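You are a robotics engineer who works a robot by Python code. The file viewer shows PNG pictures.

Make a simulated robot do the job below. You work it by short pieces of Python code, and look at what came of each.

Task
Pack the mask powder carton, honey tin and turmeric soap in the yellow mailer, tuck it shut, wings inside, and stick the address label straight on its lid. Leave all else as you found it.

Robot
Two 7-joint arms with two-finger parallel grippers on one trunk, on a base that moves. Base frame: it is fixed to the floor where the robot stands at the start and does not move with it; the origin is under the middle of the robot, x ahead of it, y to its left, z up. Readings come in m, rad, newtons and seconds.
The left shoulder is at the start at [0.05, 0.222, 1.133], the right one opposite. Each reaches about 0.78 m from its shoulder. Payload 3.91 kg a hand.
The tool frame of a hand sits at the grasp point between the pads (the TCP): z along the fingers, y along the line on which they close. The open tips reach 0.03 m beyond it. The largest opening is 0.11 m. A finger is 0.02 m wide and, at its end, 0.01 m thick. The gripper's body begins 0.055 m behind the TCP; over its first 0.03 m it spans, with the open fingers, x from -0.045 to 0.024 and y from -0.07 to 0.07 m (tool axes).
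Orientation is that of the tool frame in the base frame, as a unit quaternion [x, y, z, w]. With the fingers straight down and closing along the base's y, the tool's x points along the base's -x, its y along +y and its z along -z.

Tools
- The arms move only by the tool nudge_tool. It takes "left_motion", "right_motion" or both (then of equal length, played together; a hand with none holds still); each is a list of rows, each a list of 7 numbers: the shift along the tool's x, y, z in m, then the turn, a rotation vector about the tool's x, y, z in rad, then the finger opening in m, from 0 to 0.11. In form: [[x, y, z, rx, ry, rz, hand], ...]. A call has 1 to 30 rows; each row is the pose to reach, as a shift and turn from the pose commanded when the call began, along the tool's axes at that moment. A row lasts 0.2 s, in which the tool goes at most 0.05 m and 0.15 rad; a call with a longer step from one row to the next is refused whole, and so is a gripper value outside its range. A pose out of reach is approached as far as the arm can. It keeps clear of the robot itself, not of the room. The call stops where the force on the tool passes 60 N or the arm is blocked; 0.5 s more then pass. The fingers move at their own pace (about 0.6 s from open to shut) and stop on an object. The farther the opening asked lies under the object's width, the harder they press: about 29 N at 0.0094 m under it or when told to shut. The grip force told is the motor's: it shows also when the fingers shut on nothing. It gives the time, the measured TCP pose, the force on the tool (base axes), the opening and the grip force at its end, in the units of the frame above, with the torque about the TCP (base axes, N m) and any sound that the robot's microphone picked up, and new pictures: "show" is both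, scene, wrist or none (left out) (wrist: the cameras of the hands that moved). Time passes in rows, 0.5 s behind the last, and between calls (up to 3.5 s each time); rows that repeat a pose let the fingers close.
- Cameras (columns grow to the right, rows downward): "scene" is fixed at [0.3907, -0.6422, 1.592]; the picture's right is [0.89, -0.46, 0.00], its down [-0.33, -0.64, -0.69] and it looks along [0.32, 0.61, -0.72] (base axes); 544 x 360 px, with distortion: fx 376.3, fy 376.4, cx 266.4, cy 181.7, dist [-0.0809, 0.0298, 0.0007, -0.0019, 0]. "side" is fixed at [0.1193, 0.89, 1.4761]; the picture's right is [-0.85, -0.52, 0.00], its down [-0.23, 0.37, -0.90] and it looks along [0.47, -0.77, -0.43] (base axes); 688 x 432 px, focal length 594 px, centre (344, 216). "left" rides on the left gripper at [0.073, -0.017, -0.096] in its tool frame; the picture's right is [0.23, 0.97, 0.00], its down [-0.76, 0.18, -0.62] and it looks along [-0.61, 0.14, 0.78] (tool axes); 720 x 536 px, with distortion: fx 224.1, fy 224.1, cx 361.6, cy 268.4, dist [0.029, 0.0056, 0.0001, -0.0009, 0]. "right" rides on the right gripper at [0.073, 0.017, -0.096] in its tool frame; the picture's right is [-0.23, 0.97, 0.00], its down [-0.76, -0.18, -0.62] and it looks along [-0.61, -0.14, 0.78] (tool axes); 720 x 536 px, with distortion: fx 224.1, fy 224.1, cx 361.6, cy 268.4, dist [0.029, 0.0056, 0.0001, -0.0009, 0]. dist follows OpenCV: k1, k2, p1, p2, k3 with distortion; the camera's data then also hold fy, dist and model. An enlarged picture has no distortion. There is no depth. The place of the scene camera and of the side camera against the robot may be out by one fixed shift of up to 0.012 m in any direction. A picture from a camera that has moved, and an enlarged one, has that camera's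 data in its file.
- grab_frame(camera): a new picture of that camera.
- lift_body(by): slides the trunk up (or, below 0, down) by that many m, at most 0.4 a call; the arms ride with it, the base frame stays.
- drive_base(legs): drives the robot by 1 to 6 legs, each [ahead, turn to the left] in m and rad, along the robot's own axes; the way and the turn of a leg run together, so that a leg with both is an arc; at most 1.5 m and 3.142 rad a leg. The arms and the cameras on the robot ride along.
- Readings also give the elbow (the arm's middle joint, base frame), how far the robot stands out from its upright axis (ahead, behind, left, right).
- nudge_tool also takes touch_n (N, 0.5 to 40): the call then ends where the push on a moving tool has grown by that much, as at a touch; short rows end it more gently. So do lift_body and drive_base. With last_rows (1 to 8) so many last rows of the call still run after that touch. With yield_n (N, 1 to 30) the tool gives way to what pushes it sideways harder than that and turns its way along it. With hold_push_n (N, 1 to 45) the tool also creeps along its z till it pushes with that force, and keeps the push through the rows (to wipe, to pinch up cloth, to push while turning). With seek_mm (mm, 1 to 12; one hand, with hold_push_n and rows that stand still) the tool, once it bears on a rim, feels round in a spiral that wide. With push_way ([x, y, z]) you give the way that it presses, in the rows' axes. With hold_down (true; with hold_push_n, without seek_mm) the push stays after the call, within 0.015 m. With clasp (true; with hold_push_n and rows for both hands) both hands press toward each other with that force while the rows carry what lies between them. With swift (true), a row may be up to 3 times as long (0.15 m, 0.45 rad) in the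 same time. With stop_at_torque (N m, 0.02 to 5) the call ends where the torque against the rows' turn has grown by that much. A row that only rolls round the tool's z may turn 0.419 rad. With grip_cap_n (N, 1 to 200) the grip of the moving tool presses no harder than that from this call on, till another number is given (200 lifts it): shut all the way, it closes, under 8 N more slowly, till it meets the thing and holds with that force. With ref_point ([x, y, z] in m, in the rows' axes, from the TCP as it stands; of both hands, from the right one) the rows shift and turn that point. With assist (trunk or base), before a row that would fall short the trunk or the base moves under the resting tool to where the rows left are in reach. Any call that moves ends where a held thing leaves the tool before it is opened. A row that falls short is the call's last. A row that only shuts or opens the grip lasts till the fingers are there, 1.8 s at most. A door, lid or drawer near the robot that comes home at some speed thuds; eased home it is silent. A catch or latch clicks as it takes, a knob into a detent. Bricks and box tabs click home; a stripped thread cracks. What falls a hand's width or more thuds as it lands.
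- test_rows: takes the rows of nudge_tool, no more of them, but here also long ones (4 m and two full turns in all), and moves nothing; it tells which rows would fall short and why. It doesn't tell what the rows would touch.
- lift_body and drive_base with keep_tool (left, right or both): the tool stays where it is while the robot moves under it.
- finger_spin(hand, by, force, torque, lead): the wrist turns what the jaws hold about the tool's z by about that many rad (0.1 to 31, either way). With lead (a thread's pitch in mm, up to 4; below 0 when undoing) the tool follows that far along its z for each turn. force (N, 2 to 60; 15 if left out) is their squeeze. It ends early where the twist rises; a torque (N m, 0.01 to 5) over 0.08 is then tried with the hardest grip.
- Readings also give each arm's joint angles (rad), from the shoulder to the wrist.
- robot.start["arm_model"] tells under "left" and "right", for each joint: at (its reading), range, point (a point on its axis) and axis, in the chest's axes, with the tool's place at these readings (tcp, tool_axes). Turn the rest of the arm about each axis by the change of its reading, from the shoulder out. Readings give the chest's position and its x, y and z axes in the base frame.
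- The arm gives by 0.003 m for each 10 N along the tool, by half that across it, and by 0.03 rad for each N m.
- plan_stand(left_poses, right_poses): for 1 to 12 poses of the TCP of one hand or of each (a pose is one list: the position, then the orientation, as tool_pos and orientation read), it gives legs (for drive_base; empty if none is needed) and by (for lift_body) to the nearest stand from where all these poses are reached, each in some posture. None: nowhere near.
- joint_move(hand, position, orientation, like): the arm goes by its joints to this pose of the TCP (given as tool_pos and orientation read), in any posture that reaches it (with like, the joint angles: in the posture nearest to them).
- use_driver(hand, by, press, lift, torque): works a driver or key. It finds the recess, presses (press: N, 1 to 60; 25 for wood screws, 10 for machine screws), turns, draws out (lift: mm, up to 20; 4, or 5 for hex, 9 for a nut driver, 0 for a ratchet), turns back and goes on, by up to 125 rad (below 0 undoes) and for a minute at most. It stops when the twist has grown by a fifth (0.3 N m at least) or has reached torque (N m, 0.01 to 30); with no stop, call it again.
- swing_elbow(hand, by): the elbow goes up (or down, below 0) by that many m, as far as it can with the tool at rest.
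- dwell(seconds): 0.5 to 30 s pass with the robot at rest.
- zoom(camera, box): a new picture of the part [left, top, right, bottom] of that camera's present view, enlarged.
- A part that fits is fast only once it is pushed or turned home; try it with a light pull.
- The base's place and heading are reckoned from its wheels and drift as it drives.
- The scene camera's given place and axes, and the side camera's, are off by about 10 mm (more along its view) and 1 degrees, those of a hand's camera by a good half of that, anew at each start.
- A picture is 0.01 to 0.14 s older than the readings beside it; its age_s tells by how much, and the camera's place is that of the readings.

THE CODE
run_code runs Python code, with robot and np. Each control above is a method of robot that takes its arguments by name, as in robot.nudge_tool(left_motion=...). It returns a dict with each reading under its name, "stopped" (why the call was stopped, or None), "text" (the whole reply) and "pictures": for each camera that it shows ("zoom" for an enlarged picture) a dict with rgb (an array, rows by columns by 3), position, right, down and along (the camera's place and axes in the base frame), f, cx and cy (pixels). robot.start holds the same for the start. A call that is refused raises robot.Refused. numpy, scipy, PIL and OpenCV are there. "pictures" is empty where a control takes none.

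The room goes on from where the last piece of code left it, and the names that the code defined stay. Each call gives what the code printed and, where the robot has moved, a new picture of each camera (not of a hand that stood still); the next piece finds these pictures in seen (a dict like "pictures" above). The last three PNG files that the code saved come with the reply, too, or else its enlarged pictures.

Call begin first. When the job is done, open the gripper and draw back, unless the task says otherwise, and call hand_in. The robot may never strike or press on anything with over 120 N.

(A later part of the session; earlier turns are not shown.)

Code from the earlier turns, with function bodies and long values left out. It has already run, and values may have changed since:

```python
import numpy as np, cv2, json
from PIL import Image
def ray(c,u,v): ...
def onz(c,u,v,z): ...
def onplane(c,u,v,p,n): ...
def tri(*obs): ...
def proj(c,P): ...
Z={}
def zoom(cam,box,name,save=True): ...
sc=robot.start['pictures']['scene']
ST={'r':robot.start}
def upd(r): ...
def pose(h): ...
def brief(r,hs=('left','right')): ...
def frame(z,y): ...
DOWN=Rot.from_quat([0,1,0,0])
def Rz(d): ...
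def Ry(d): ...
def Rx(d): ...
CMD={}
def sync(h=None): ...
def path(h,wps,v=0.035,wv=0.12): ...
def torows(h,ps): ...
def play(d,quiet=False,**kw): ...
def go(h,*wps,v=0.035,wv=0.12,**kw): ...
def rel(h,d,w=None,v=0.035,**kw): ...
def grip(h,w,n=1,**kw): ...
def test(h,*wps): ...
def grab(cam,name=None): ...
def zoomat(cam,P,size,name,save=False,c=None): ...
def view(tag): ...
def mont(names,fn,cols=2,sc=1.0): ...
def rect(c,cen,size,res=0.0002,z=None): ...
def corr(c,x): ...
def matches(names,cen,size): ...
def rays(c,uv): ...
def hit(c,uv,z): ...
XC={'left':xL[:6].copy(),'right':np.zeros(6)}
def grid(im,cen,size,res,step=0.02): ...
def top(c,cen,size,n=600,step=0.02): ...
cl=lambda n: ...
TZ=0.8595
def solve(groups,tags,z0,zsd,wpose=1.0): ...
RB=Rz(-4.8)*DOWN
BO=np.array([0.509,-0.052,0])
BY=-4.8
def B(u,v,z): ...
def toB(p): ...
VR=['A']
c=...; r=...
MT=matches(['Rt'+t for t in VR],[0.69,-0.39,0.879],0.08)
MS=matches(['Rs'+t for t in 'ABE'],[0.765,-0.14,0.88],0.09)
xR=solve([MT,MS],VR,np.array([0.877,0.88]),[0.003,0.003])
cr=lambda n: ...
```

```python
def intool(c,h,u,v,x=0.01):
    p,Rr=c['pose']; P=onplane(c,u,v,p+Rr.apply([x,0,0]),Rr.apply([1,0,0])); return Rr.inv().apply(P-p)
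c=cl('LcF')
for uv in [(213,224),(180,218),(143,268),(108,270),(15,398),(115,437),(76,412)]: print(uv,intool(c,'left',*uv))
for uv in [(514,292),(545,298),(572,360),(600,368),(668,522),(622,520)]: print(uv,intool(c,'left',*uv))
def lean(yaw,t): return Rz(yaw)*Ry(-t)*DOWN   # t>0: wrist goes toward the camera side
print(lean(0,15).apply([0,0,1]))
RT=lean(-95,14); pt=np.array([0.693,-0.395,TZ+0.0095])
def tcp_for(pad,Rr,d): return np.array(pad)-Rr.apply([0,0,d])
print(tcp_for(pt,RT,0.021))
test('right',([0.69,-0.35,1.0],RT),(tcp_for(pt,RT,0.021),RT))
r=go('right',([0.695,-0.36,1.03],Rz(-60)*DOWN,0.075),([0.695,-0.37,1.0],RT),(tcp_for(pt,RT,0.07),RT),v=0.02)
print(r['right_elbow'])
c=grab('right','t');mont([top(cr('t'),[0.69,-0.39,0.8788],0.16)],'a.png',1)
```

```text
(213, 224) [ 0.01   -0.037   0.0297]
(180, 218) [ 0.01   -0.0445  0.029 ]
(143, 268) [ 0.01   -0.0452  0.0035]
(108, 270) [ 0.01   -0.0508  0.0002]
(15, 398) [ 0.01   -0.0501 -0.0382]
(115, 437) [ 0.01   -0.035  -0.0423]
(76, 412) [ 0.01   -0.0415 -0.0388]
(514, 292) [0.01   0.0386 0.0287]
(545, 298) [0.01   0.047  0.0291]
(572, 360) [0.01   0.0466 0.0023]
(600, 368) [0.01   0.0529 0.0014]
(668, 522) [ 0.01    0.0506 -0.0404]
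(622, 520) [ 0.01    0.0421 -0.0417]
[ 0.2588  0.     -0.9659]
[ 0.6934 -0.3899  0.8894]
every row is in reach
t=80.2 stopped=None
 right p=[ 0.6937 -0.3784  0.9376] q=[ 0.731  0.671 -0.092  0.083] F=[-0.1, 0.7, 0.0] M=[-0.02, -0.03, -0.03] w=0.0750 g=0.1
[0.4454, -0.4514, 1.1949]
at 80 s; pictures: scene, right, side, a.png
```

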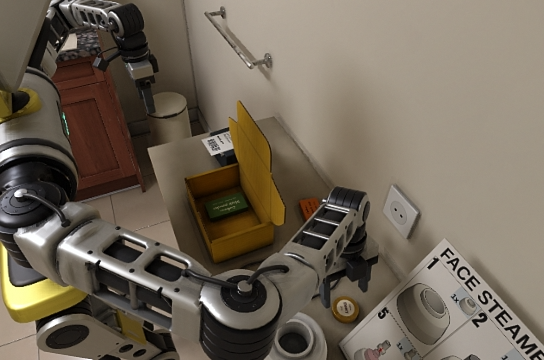

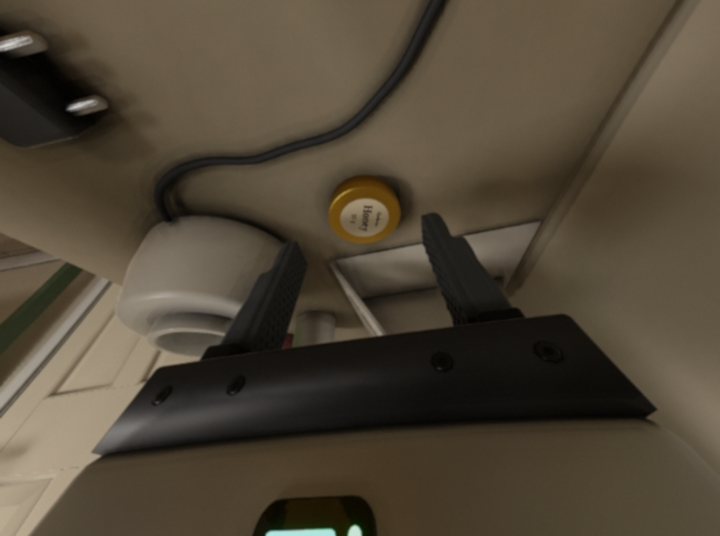

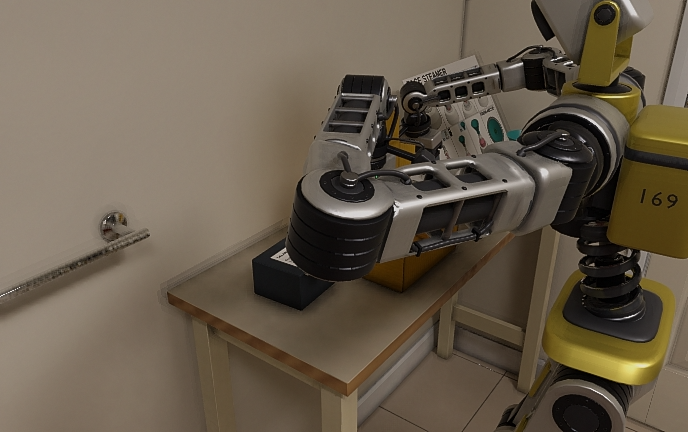

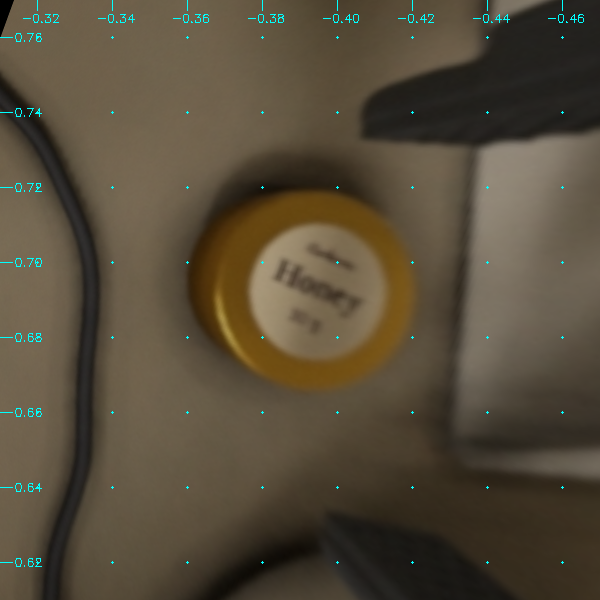

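```python
pt=np.array([0.692,-0.3947,TZ+0.0097])
r=go('right',(tcp_for(pt,RT,0.024),RT),v=0.004,touch_n=4)
r=grip('right',0.0,3,grip_cap_n=18)
r=go('right',(tcp_for(pt,RT,0.06),RT),v=0.01)
r=go('right',([0.68,-0.35,1.02],RT),v=0.02)
```

```text
t=82.9 stopped=None
 right p=[ 0.691  -0.3908  0.8934] q=[ 0.731  0.671 -0.092  0.083] F=[-0.2, 0.1, 0.2] M=[-0.01, 0.05, -0.07] w=0.0750 g=0.1
t=84.5 stopped=None
 right p=[ 0.6911 -0.3907  0.8934] q=[ 0.731  0.671 -0.092  0.083] F=[-0.2, 0.1, 0.3] M=[0.0, 0.05, 0.01] w=0.0528 g=15.9
t=85.8 stopped=None
 right p=[ 0.6923 -0.3812  0.929 ] q=[ 0.731  0.671 -0.092  0.083] F=[0.1, 0.3, 0.4] M=[-0.03, -0.01, 0.0] w=0.0528 g=16.2
t=87.3 stopped=None
 right p=[ 0.6794 -0.3514  1.0199] q=[ 0.731  0.671 -0.092  0.083] F=[-0.5, -0.5, 0.6] M=[-0.01, 0.01, -0.01] w=0.0528 g=16.1
at 87 s; pictures: scene, right, side
```

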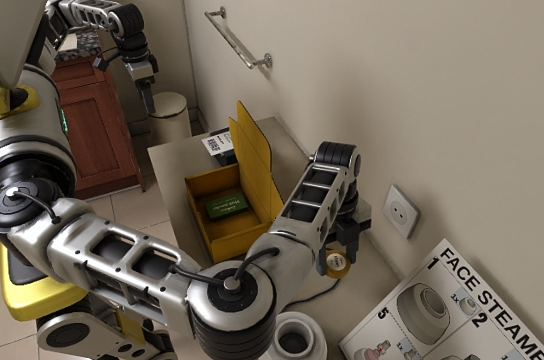

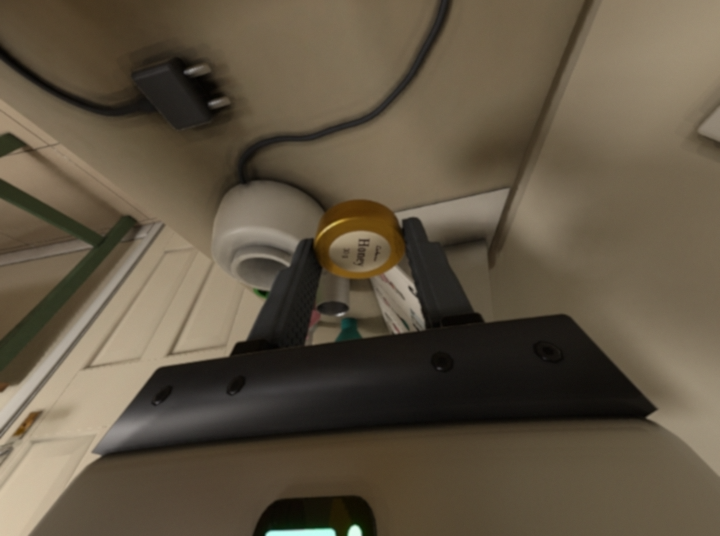

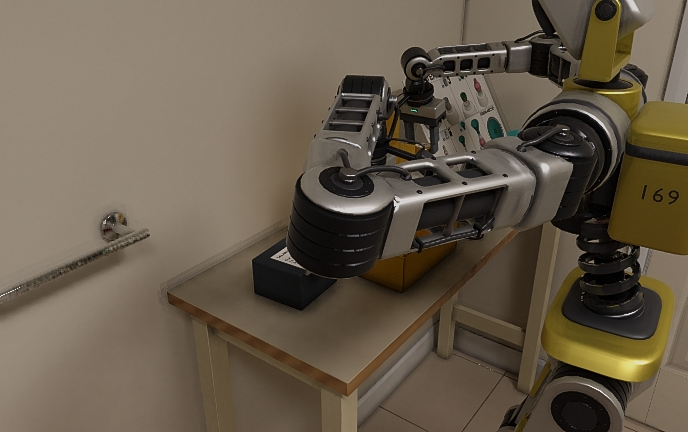

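```python
RT2=lean(-4.8,14)
r=go('right',([0.68,-0.38,1.08],RT),([0.56,-0.36,1.08],lean(-60,14)),([0.54,-0.30,1.07],RT2),(B(0.05,-0.045,1.03),RT2),v=0.03)
r=go('right',(tcp_for(B(0.10,-0.045,0.96),RT2,0.024),RT2),v=0.02)
print(r['right_joint angles'],r['right_elbow'])
robot.dwell(seconds=0.5)
c=grab('right','t');mont([top(cr('t'),[0.58,-0.06,0.939],0.26),top(cr('t'),[0.58,-0.06,0.8625],0.26)],'a.png',2)
```

```text
t=92.8 stopped=None
 right p=[ 0.5537 -0.102   1.0304] q=[ 0.041  0.992 -0.007  0.121] F=[-0.4, -0.5, -0.6] M=[-0.02, 0.01, -0.01] w=0.0528 g=16.5
t=94.0 stopped=None
 right p=[ 0.5986 -0.1053  0.9853] q=[ 0.04   0.992 -0.007  0.121] F=[-0.7, 0.9, -1.0] M=[-0.04, 0.02, 0.0] w=0.0528 g=16.2
[1.56, 0.648, -1.726, 2.128, -1.909, 1.445, -1.536] [0.5119, -0.3833, 1.2122]
at 95 s; pictures: scene, right, side, a.png
```

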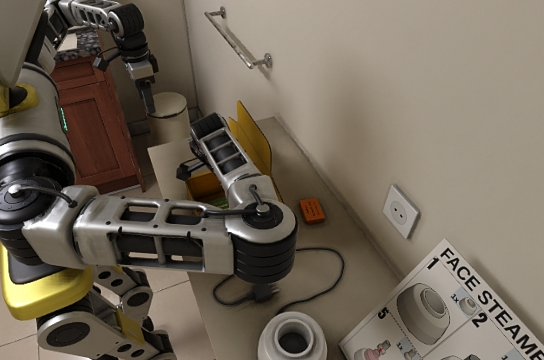

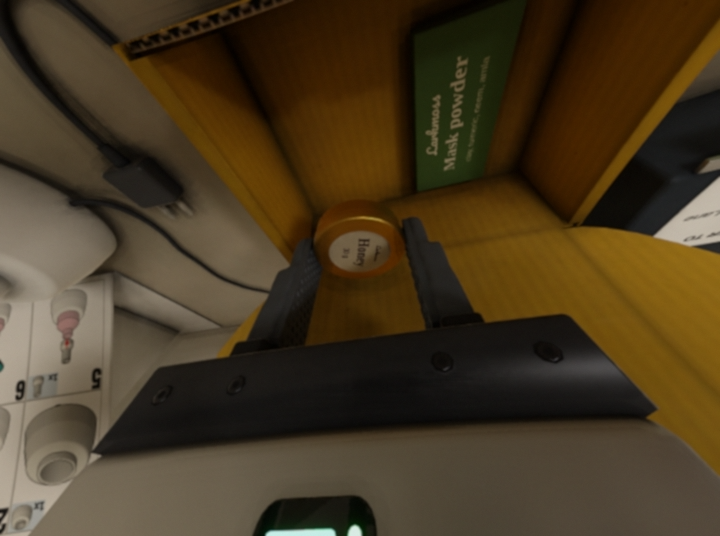

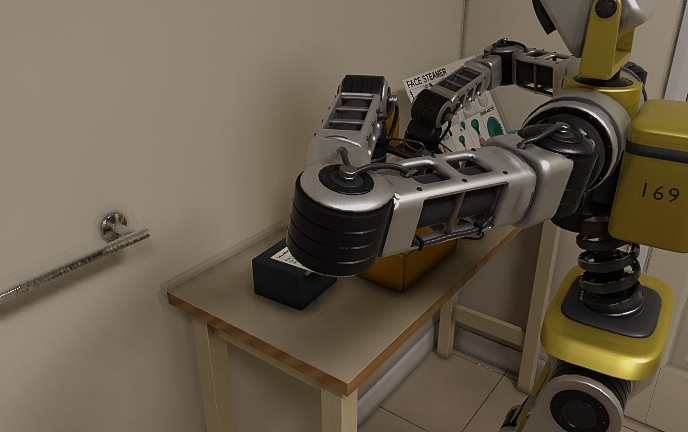

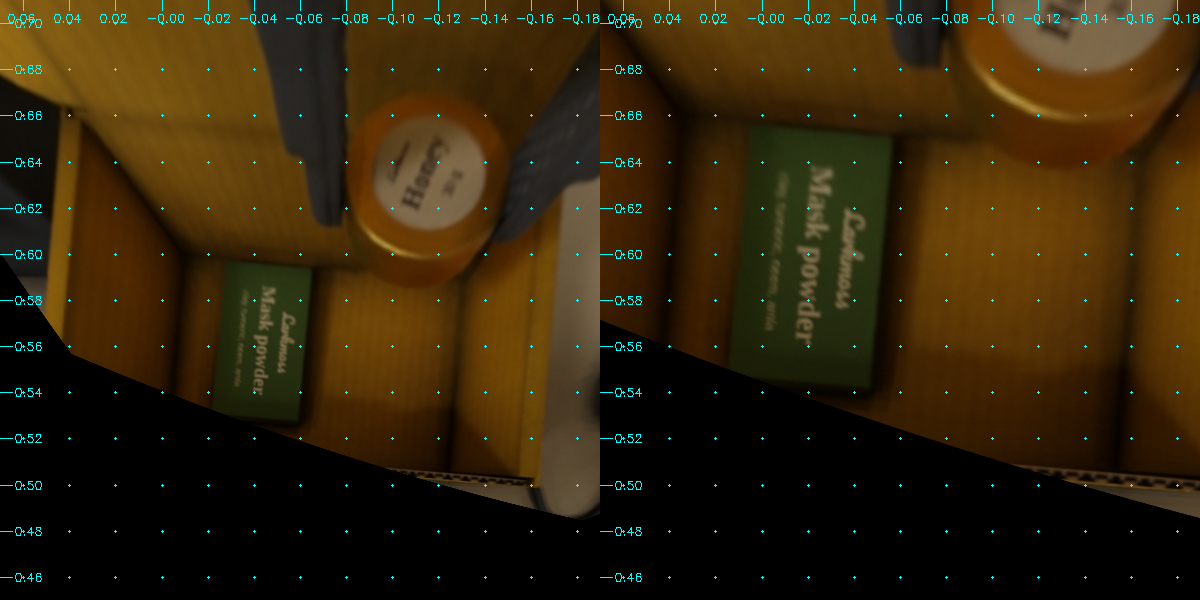

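```python
r=go('right',(tcp_for(B(0.111,-0.043,0.89),RT2,0.024),RT2),v=0.005,touch_n=4)
if not r['stopped']:
    r=go('right',(tcp_for(B(0.111,-0.043,0.866),RT2,0.024),RT2),v=0.002,touch_n=3)
print(toB(pose('right')[0]+pose('right')[1].apply([0,0,0.024])))
```

```text
t=97.9 stopped=None
 right p=[ 0.6096 -0.1044  0.9149] q=[ 0.04   0.992 -0.007  0.121] F=[-0.4, 0.3, -0.9] M=[-0.02, -0.02, 0.02] w=0.0528 g=16.7
t=100.8 stopped=stopped in row 12 (right hand): the force on the tool changed by as much as was asked; the commanded pose now lies on the row's line, as far along as the tool got
 right p=[ 0.6097 -0.1053  0.8968] q=[ 0.04   0.992 -0.007  0.122] F=[0.2, -0.4, 0.7] M=[0.02, -0.03, 0.01] w=0.0528 g=15.8
[ 0.1106 -0.0448  0.8735]
at 101 s; pictures: scene, right, side
```

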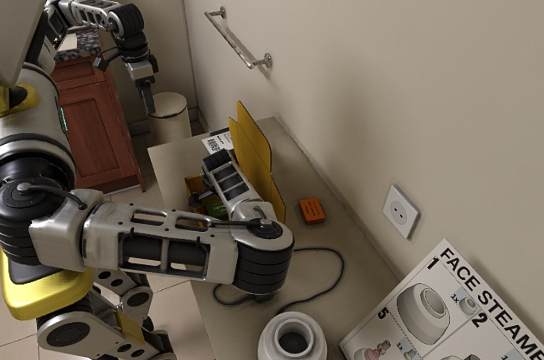

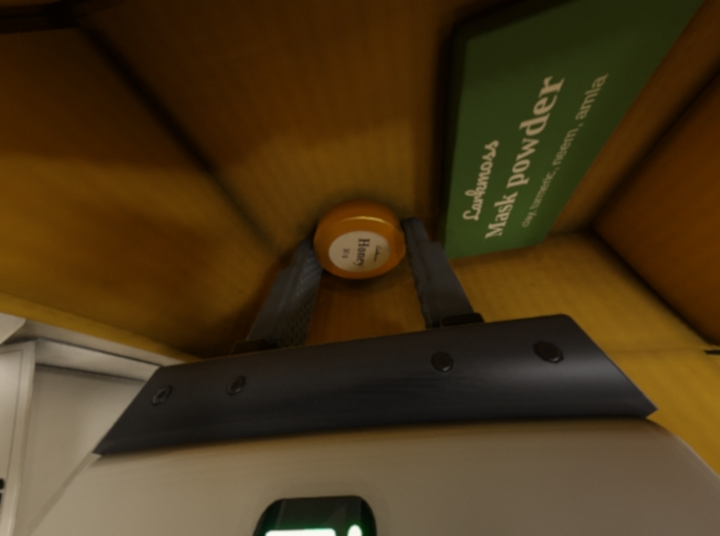

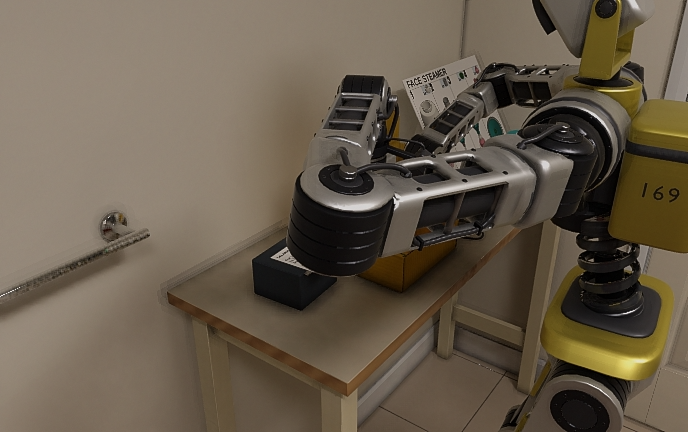

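```python
r=grip('right',0.063)
r=go('right',(tcp_for(B(0.10,-0.043,0.96),RT2,0.024),RT2),v=0.015)
r=go('right',(B(0.0,-0.09,1.06),RT2),([0.53,-0.24,1.10],lean(15,25),0.11))
robot.dwell(seconds=0.5)
c=grab('right','RH'); zoomat('right',B(0.12,0,1.0),0.4,'RHz',c=c)
r=go('left',([0.52,0.10,1.12],lean(-25,40),0.11))
robot.dwell(seconds=0.5)
c=grab('left','LH')
def vplane(c,u0,size=0.44,n=880,vc=0.0,zc=1.03,step=0.02):
    res=size/n; g=(np.arange(n)-n/2)*res; X,Y=np.meshgrid(g,g)
    P=BO+Rz(BY).apply(np.stack([np.full(X.size,u0),vc-X.ravel(),zc-Y.ravel()],1))
    uv=proj(c,P).reshape(n,n,2).astype(np.float32)
    return grid(cv2.remap(c['rgb'],uv[...,0],uv[...,1],cv2.INTER_LINEAR),[zc,vc],size,res,step)
Image.fromarray(vplane(cl('LH'),0.142)).save('a.png');Image.fromarray(vplane(cr('RH'),0.142)).save('b.png')
```

```text
t=101.3 stopped=None
 right p=[ 0.6091 -0.1045  0.8957] q=[ 0.04   0.992 -0.007  0.122] F=[0.5, 0.4, -0.5] M=[-0.01, 0.01, -0.03] w=0.0630 g=0.0
t=102.9 stopped=None
 right p=[ 0.5981 -0.1024  0.9837] q=[ 0.04   0.992 -0.007  0.122] F=[0.0, -0.8, -0.4] M=[-0.01, 0.04, -0.04] w=0.0630 g=0.0
  off aim right 0.1108 0.403
t=104.4 stopped=None
 right p=[ 0.5051 -0.1384  1.0635] q=[ 0.045  0.992 -0.005  0.119] F=[0.5, 0.3, 0.1] M=[0.0, 0.0, -0.01] w=0.1096 g=0.1
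  >> right hand out of reach, approached as far as the arm can: row 5 (row 5: joint 4 at its end (1 is at the shoulder); short by 0.029 m and 0.105 rad)
  off aim left 0.0972 0.567
t=105.8 stopped=None
 left p=[0.5085 0.1933 1.0953] q=[ 0.062  0.992 -0.025  0.106] F=[0.4, 0.6, -0.4] M=[0.02, -0.05, 0.01] w=0.1098 g=0.1
  >> left hand out of reach, approached as far as the arm can: row 3 (row 3: joint 4 at its end (1 is at the shoulder); short by 0.017 m and 0.105 rad)
at 106 s; pictures: scene, right, left, side, a.png, b.png
```

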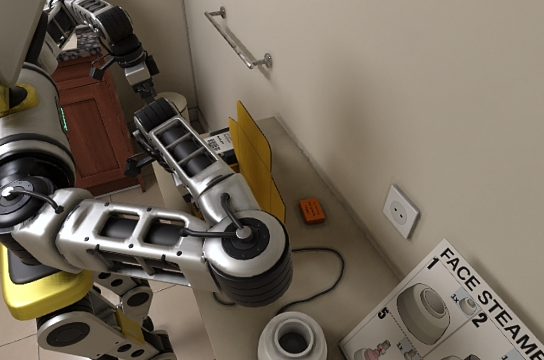

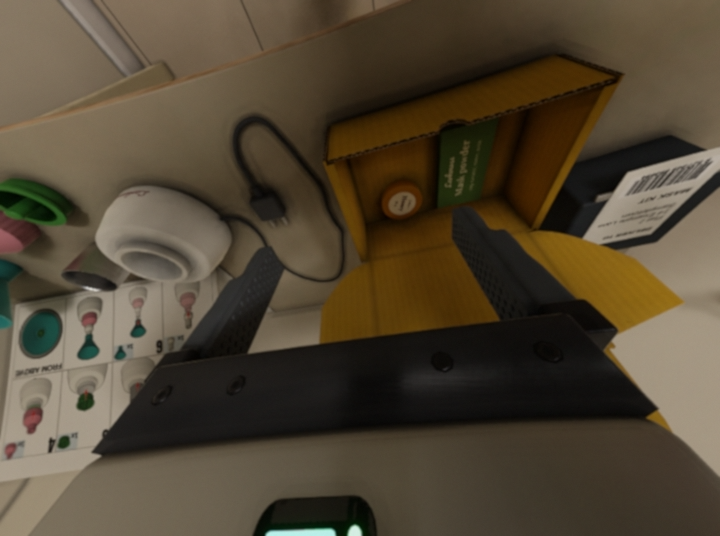

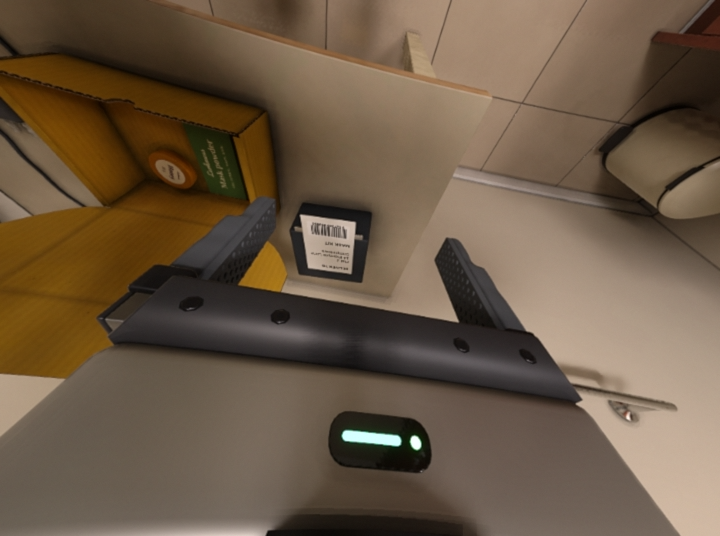

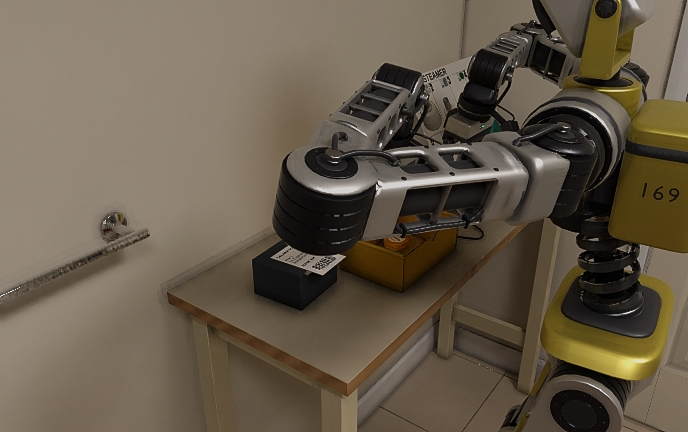

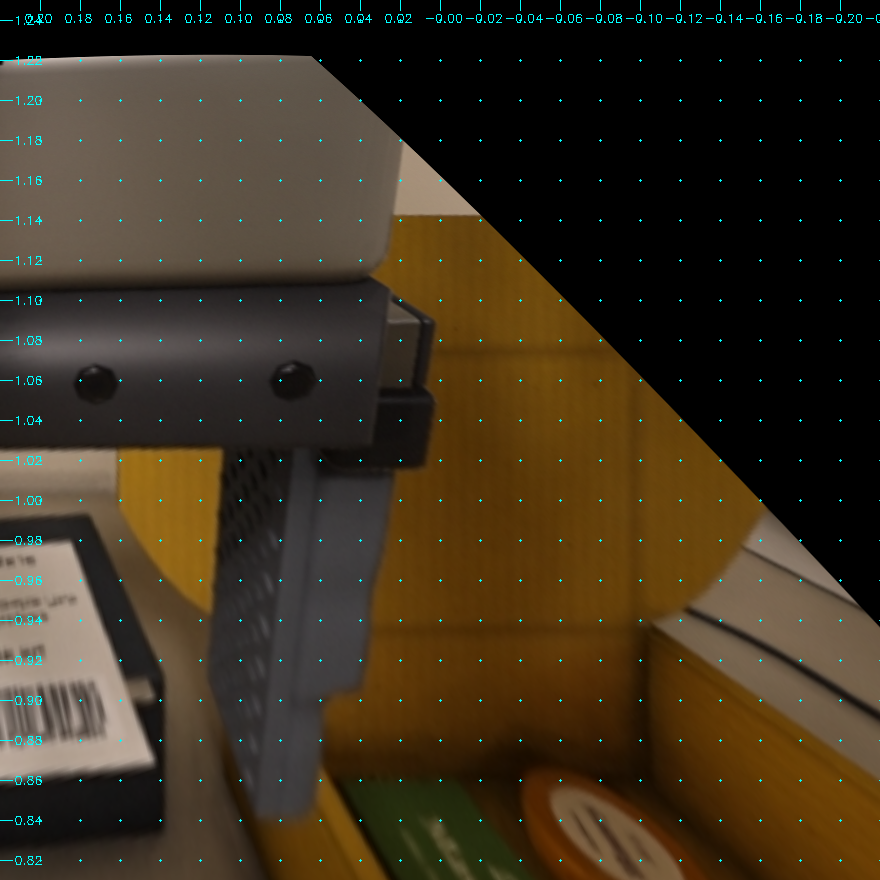

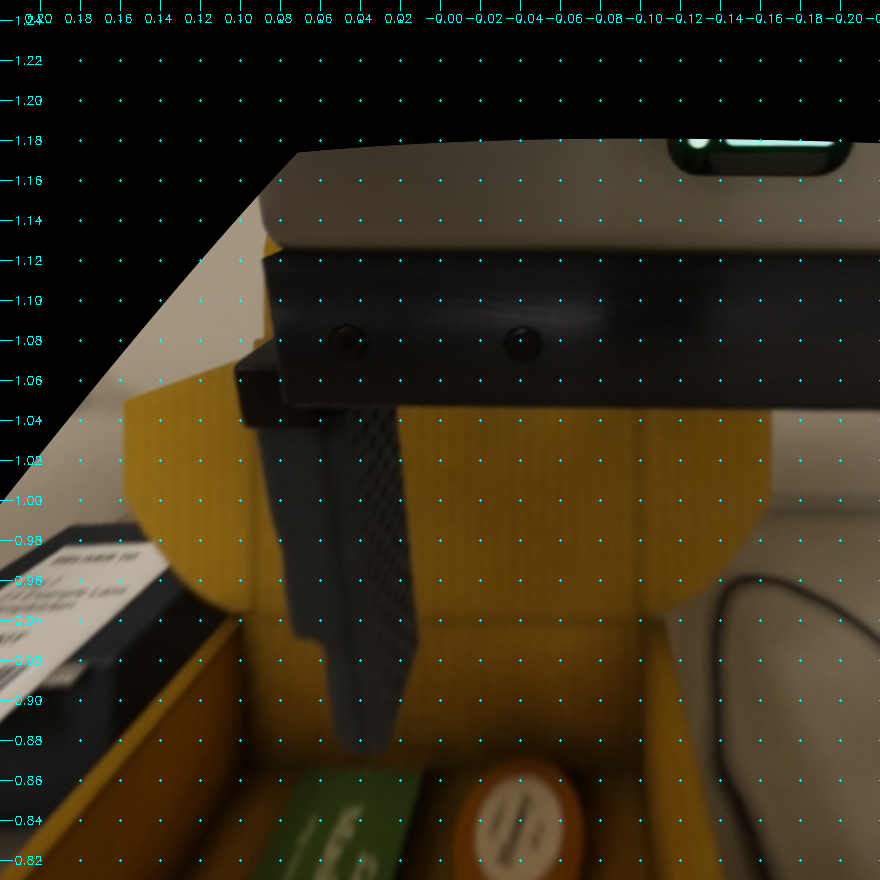

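```python
def segd(P,a,b):
    t=np.clip((P-a)@(b-a)/((b-a)@(b-a)),0,1); return np.linalg.norm(P-(a+t[:,None]*(b-a)),axis=1)
LIDP=np.array([B(0.142,v,z) for v,z in [(-0.091,1.146),(-0.091,1.11),(-0.06,1.146),(0,1.146),(-0.096,1.078),(-0.13,1.06),(-0.163,1.05),(-0.163,1.0),(0.091,1.146),(0.163,1.05)]])
def clear(h='right'):
    p,Rr=pose(h); w=p-Rr.apply([0,0,0.19]); e=np.array(ST['r'][h+'_elbow'])
    print(' elbow',e,'forearm-lid',segd(LIDP,e,w).round(3),'joints',ST['r'][h+'_joint angles'])
RS=lean(-104.5,-13); ps=np.array([0.778,-0.140,TZ+0.010])
go('left',([0.54,0.24,1.08],DOWN))
wp=[([0.56,-0.2,1.07],DOWN),([0.58,-0.33,1.09],DOWN,0.07),([0.68,-0.35,1.08],lean(-60,0)),([0.74,-0.30,1.06],RS),([0.77,-0.2,1.03],RS),(tcp_for(ps,RS,0.09),RS),(tcp_for(ps,RS,0.024),RS)]
t=test('right',*wp)
r=go('right',*wp[:4],v=0.03);clear()
```

```text
t=107.4 stopped=None
 left p=[0.5393 0.2413 1.0798] q=[0.002 1.    0.    0.   ] F=[-0.4, 0.1, -0.4] M=[-0.02, 0.02, 0.01] w=0.1098 g=0.0
every row is in reach
t=112.7 stopped=None
 right p=[ 0.7367 -0.3001  1.0574] q=[ 0.787  0.607  0.089 -0.071] F=[-0.2, -0.3, 0.6] M=[-0.01, 0.02, 0.04] w=0.0695 g=0.1
 elbow [ 0.4587 -0.4471  1.2209] forearm-lid [0.226 0.243 0.252 0.304 0.258 0.247 0.235 0.277 0.387 0.485] joints [1.576, 0.92, -1.508, 1.354, -1.405, 1.494, -0.88]
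at 113 s; pictures: scene, right, left, side
```

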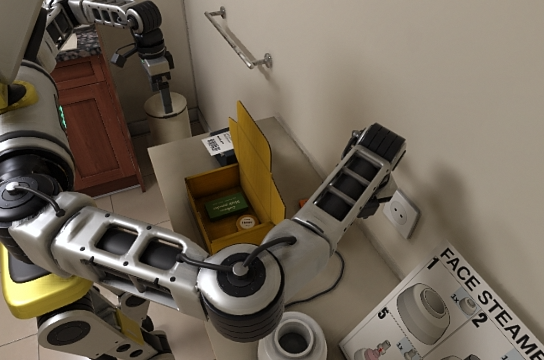

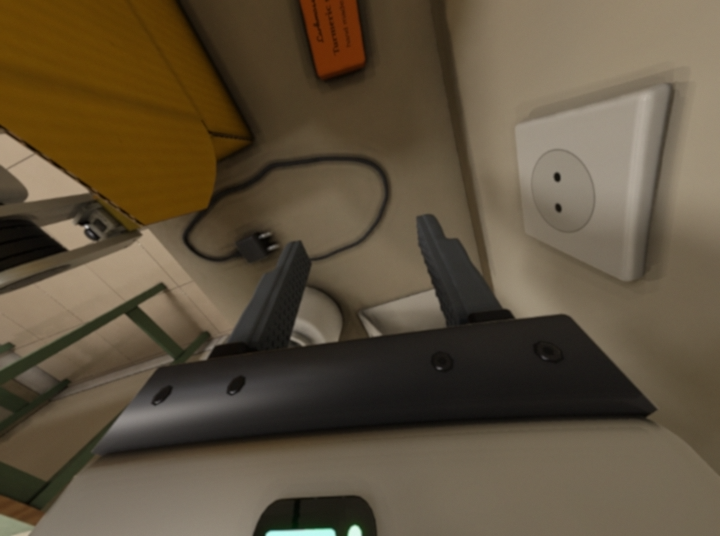

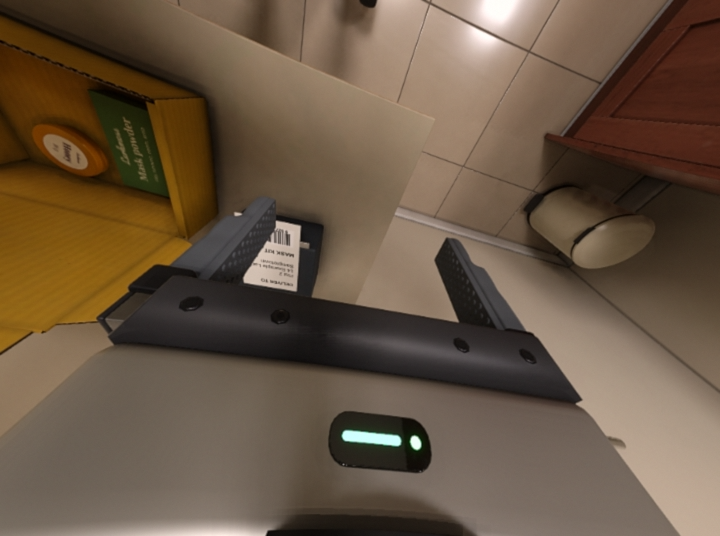

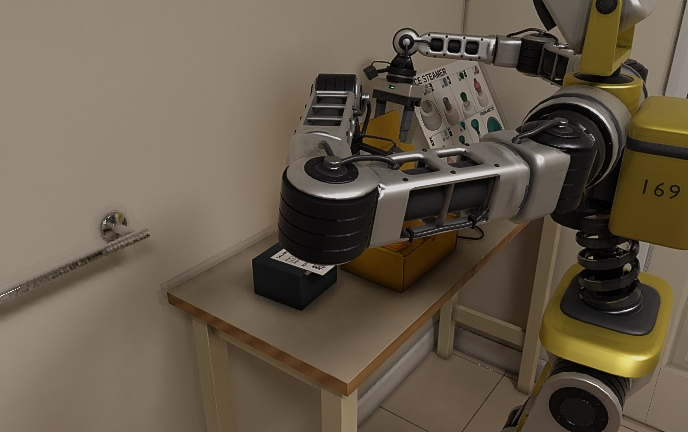

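```python
c=corr(seen['right'],XC['right'])
print('wall base',onz(c,431,10,TZ),onz(c,452,140,TZ),onz(c,444,10,TZ),onz(c,466,140,TZ))
r=go('right',([0.765,-0.2,1.02],RS),(tcp_for(ps,RS,0.09),RS),v=0.02);clear()
robot.dwell(seconds=0.5)
zoomat('right',ps,0.14,'t');mont([top(cr('t'),[0.778,-0.14,0.88],0.14)],'a.png',1)
```

```text
wall base [ 0.8615 -0.1719  0.8595] [ 0.8487 -0.2805  0.8595] [ 0.8718 -0.1779  0.8595] [ 0.8624 -0.288   0.8595]
t=115.3 stopped=None
 right p=[ 0.7709 -0.1609  0.953 ] q=[ 0.786  0.608  0.09  -0.07 ] F=[-0.5, -0.7, 0.1] M=[0.01, 0.04, 0.0] w=0.0695 g=0.1
 elbow [ 0.5228 -0.3576  1.1726] forearm-lid [0.104 0.111 0.129 0.176 0.122 0.116 0.112 0.158 0.251 0.328] joints [1.401, 0.553, -1.56, 1.196, -1.529, 1.271, -0.698]
at 116 s; pictures: scene, right, side, a.png
```

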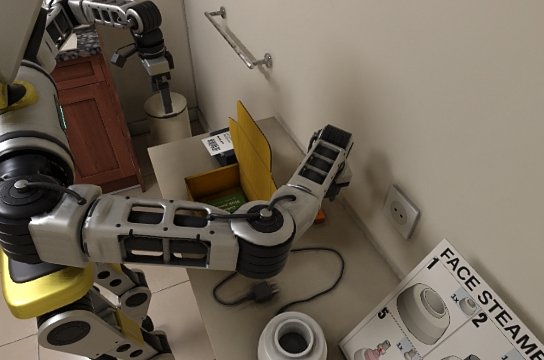

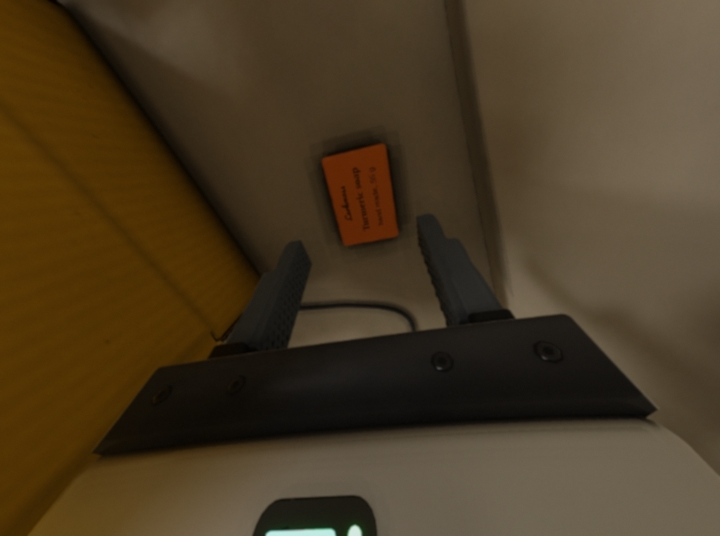

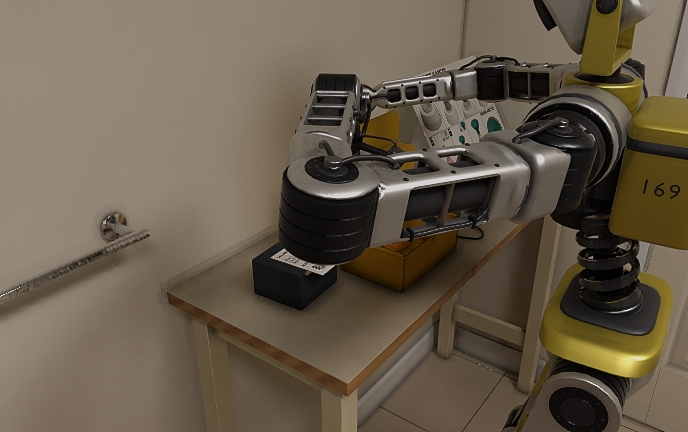

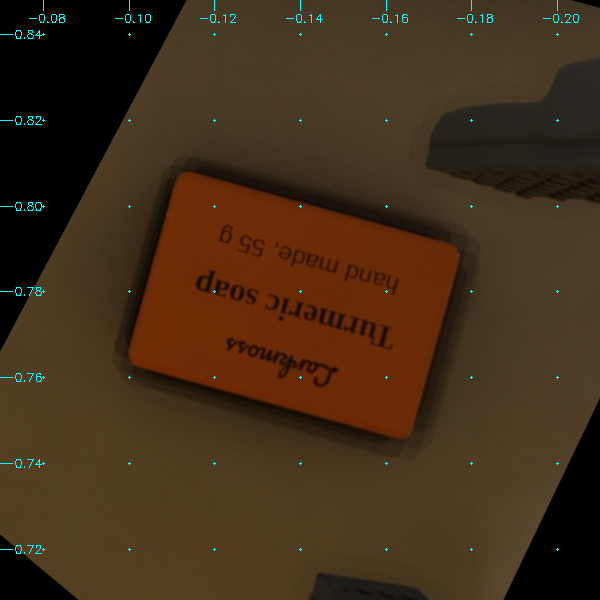

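```python
RS=lean(-105,-11); ps=np.array([0.777,-0.1385,TZ+0.010])
r=go('right',(tcp_for(ps,RS,0.05),RS),v=0.01);clear()
r=go('right',(tcp_for(ps,RS,0.0235),RS),v=0.004,touch_n=4);clear()
r=grip('right',0.0,3,grip_cap_n=12)
r=go('right',(tcp_for(ps,RS,0.08),RS),v=0.01)
r=go('right',([0.76,-0.2,1.02],RS),([0.73,-0.30,1.06],RS),v=0.02)
```

```text
t=117.2 stopped=None
 right p=[ 0.7713 -0.1488  0.9139] q=[ 0.788  0.607  0.075 -0.061] F=[0.4, 1.6, 1.0] M=[0.02, 0.02, 0.0] w=0.0695 g=0.2
 elbow [ 0.5266 -0.3411  1.16  ] forearm-lid [0.095 0.092 0.12  0.167 0.096 0.086 0.083 0.129 0.24  0.304] joints [1.346, 0.478, -1.59, 1.115, -1.569, 1.222, -0.693]
t=119.4 stopped=stopped in row 7 (right hand): the force on the tool changed by as much as was asked; the commanded pose now lies on the row's line, as far along as the tool got
 right p=[ 0.7738 -0.1441  0.8918] q=[ 0.789  0.607  0.076 -0.061] F=[-0.9, 0.1, 0.7] M=[-0.01, 0.0, 0.02] w=0.0695 g=0.0
 elbow [ 0.5288 -0.3305  1.1512] forearm-lid [0.097 0.087 0.122 0.169 0.086 0.073 0.068 0.113 0.242 0.298] joints [1.307, 0.443, -1.597, 1.056, -1.581, 1.187, -0.716]
t=121.6 stopped=None
 right p=[ 0.7737 -0.1441  0.8918] q=[ 0.789  0.607  0.076 -0.061] F=[0.4, -0.1, 0.5] M=[0.01, 0.02, -0.05] w=0.0473 g=10.8
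t=123.2 stopped=None
 right p=[ 0.7699 -0.1517  0.9469] q=[ 0.788  0.608  0.078 -0.056] F=[-0.7, -0.3, -0.4] M=[-0.02, -0.03, -0.02] w=0.0473 g=10.8
t=125.8 stopped=None
 right p=[ 0.7287 -0.3019  1.0598] q=[ 0.788  0.608  0.079 -0.056] F=[-0.2, -0.4, -1.2] M=[-0.05, -0.01, -0.01] w=0.0473 g=10.8
at 126 s; pictures: scene, right, side
```

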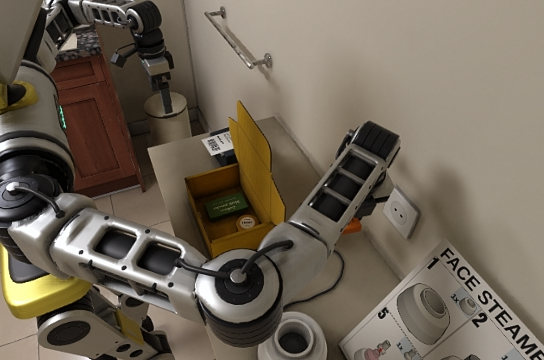

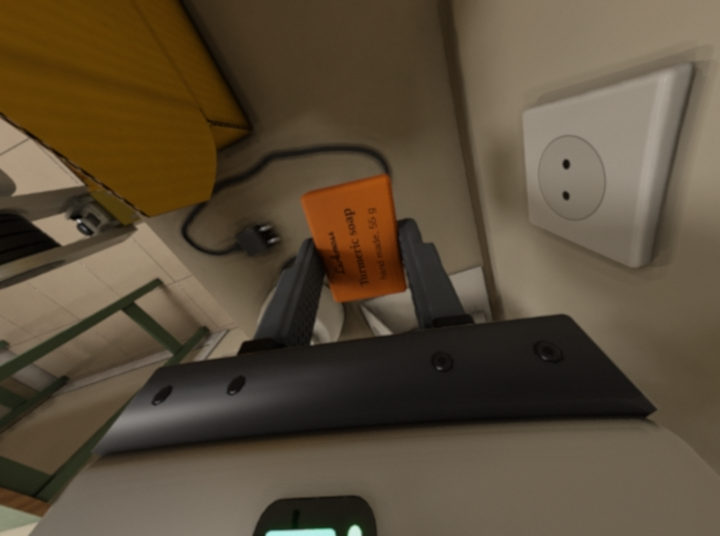

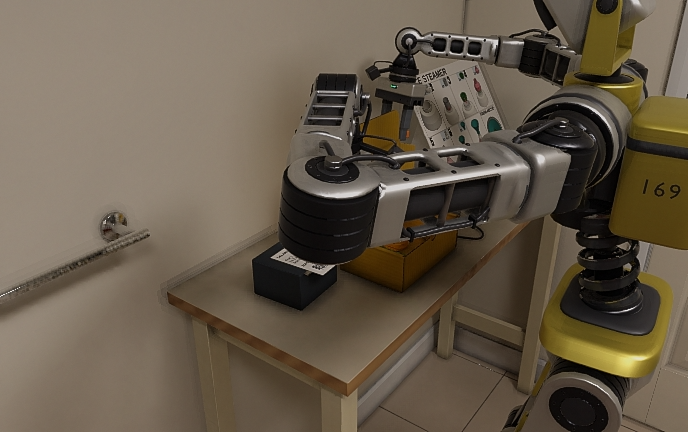

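```python
RS2=lean(-94.8,-4)
wp=[([0.68,-0.37,1.09],RS),([0.545,-0.35,1.09],RS2),(B(0.047,-0.12,1.03),RS2),(tcp_for(B(0.047,-0.042,0.975),RS2,0.022),RS2)]
t=test('right',*wp)
r=go('right',*wp,v=0.03);clear()
robot.dwell(seconds=0.5)
c=grab('right','t')
def topB(c,u,v,z,size,n=600,step=0.02):
    res=size/n; g=(np.arange(n)-n/2)*res; X,Y=np.meshgrid(g,g)
    P=BO+Rz(BY).apply(np.stack([u-Y.ravel(),v-X.ravel(),np.full(X.size,z)],1))
    uv=proj(c,P).reshape(n,n,2).astype(np.float32)
    return grid(cv2.remap(c['rgb'],uv[...,0],uv[...,1],cv2.INTER_LINEAR),[u,v],size,res,step)
mont([topB(cr('t'),0.07,0,0.941,0.24),topB(cr('t'),0.07,0,0.881,0.24)],'a.png')
```

```text
every row is in reach
t=130.1 stopped=None
 right p=[ 0.5525 -0.0985  0.9951] q=[ 0.735  0.677  0.026 -0.023] F=[-0.1, 0.1, -0.3] M=[-0.03, 0.01, -0.01] w=0.0473 g=11.0
 elbow [ 0.5027 -0.3938  1.1946] forearm-lid [0.105 0.123 0.103 0.117 0.146 0.162 0.173 0.215 0.179 0.274] joints [1.473, 0.693, -1.597, 2.154, -1.684, 1.47, -0.023]
at 131 s; pictures: scene, right, side, a.png
```

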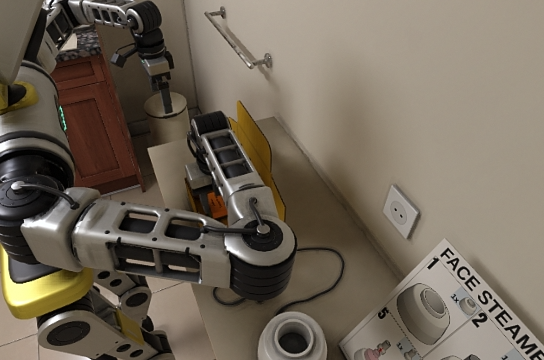

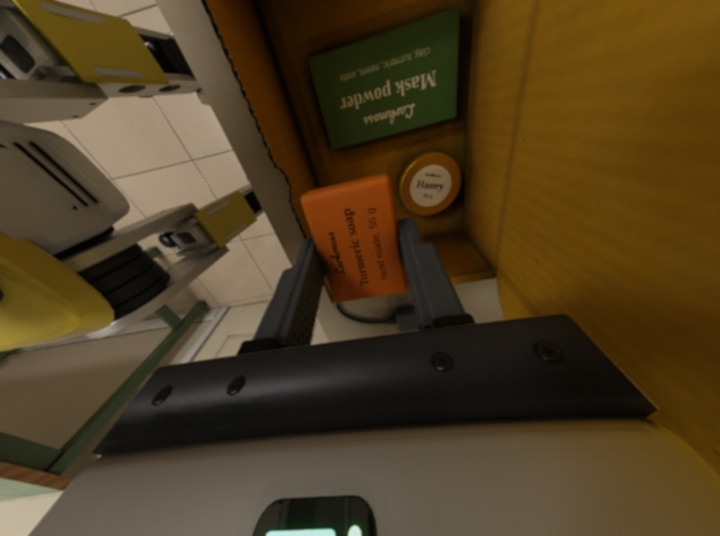

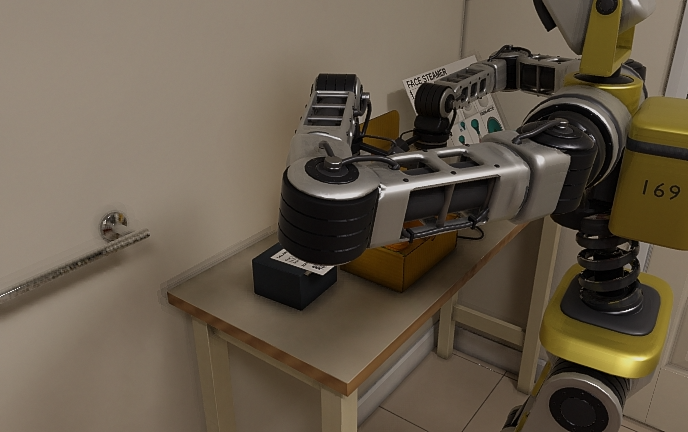

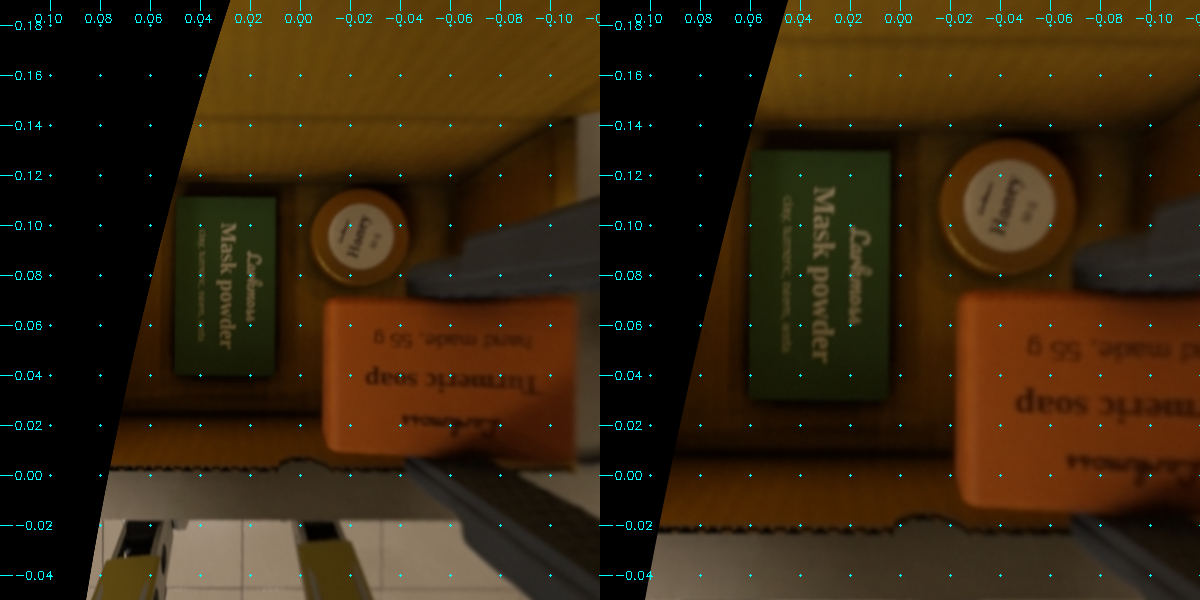

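```python
r=go('right',(tcp_for(B(0.0465,-0.040,0.90),RS2,0.022),RS2),v=0.005,touch_n=4)
if not r['stopped']:
    r=go('right',(tcp_for(B(0.0465,-0.040,0.868),RS2,0.022),RS2),v=0.002,touch_n=4)
print(toB(pose('right')[0]+pose('right')[1].apply([0,0,0.022])))
```

```text
t=134.2 stopped=None
 right p=[ 0.553  -0.0972  0.9198] q=[ 0.734  0.678  0.025 -0.023] F=[-0.1, 0.3, -0.6] M=[0.0, 0.0, 0.0] w=0.0473 g=10.9
t=137.3 stopped=stopped in row 13 (right hand): the force on the tool changed by as much as was asked; the commanded pose now lies on the row's line, as far along as the tool got
 right p=[ 0.5517 -0.0963  0.8993] q=[ 0.734  0.678  0.025 -0.023] F=[0.2, 0.8, -0.4] M=[0.0, -0.01, 0.02] w=0.0474 g=11.6
[ 0.0463 -0.0391  0.8774]
at 137 s; pictures: scene, right, side
```

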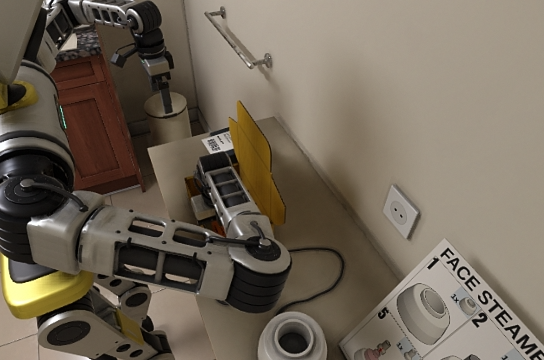

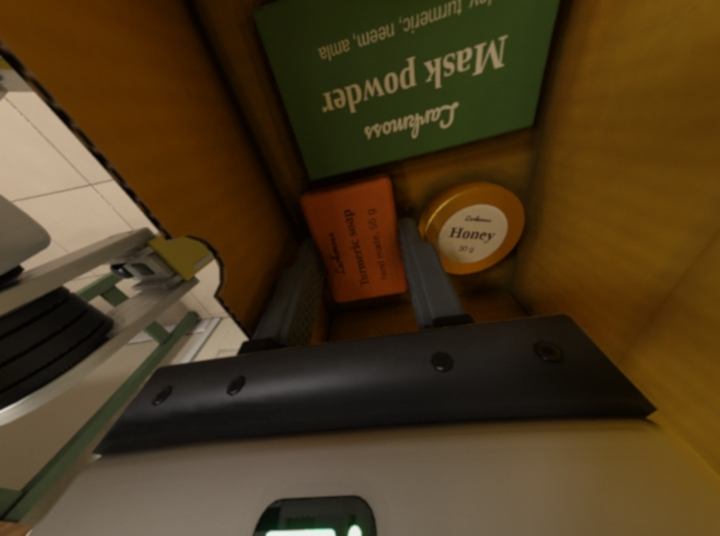

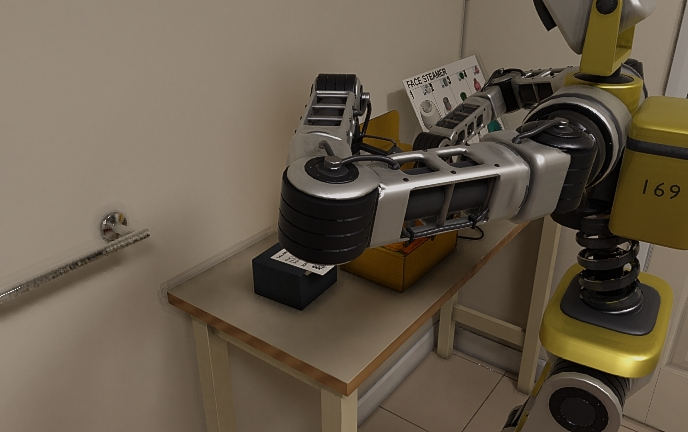

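```python
r=grip('right',0.0535,2)
r=go('right',(CMD['right'][0]+[0,0,0.03],None),v=0.006)
r=go('right',(tcp_for(B(0.0465,-0.045,0.99),RS2,0.022),RS2),v=0.015)
robot.dwell(seconds=0.5)
c=grab('right','t')
mont([topB(cr('t'),0.07,0,0.941,0.24),topB(cr('t'),0.07,0,0.881,0.24)],'a.png')
```

```text
t=138.3 stopped=None
 right p=[ 0.5499 -0.0956  0.8984] q=[ 0.734  0.678  0.025 -0.023] F=[0.3, 0.1, 0.0] M=[-0.01, -0.07, 0.01] w=0.0531 g=0.0
t=139.7 stopped=None
 right p=[ 0.5515 -0.0943  0.9282] q=[ 0.735  0.678  0.026 -0.022] F=[-0.1, -0.3, -0.7] M=[0.0, 0.0, -0.01] w=0.0531 g=0.0
t=141.3 stopped=None
 right p=[ 0.5498 -0.1036  1.0106] q=[ 0.738  0.674  0.027 -0.022] F=[-0.3, 0.4, 0.2] M=[0.01, 0.01, 0.03] w=0.0531 g=0.1
at 142 s; pictures: scene, right, side, a.png
```

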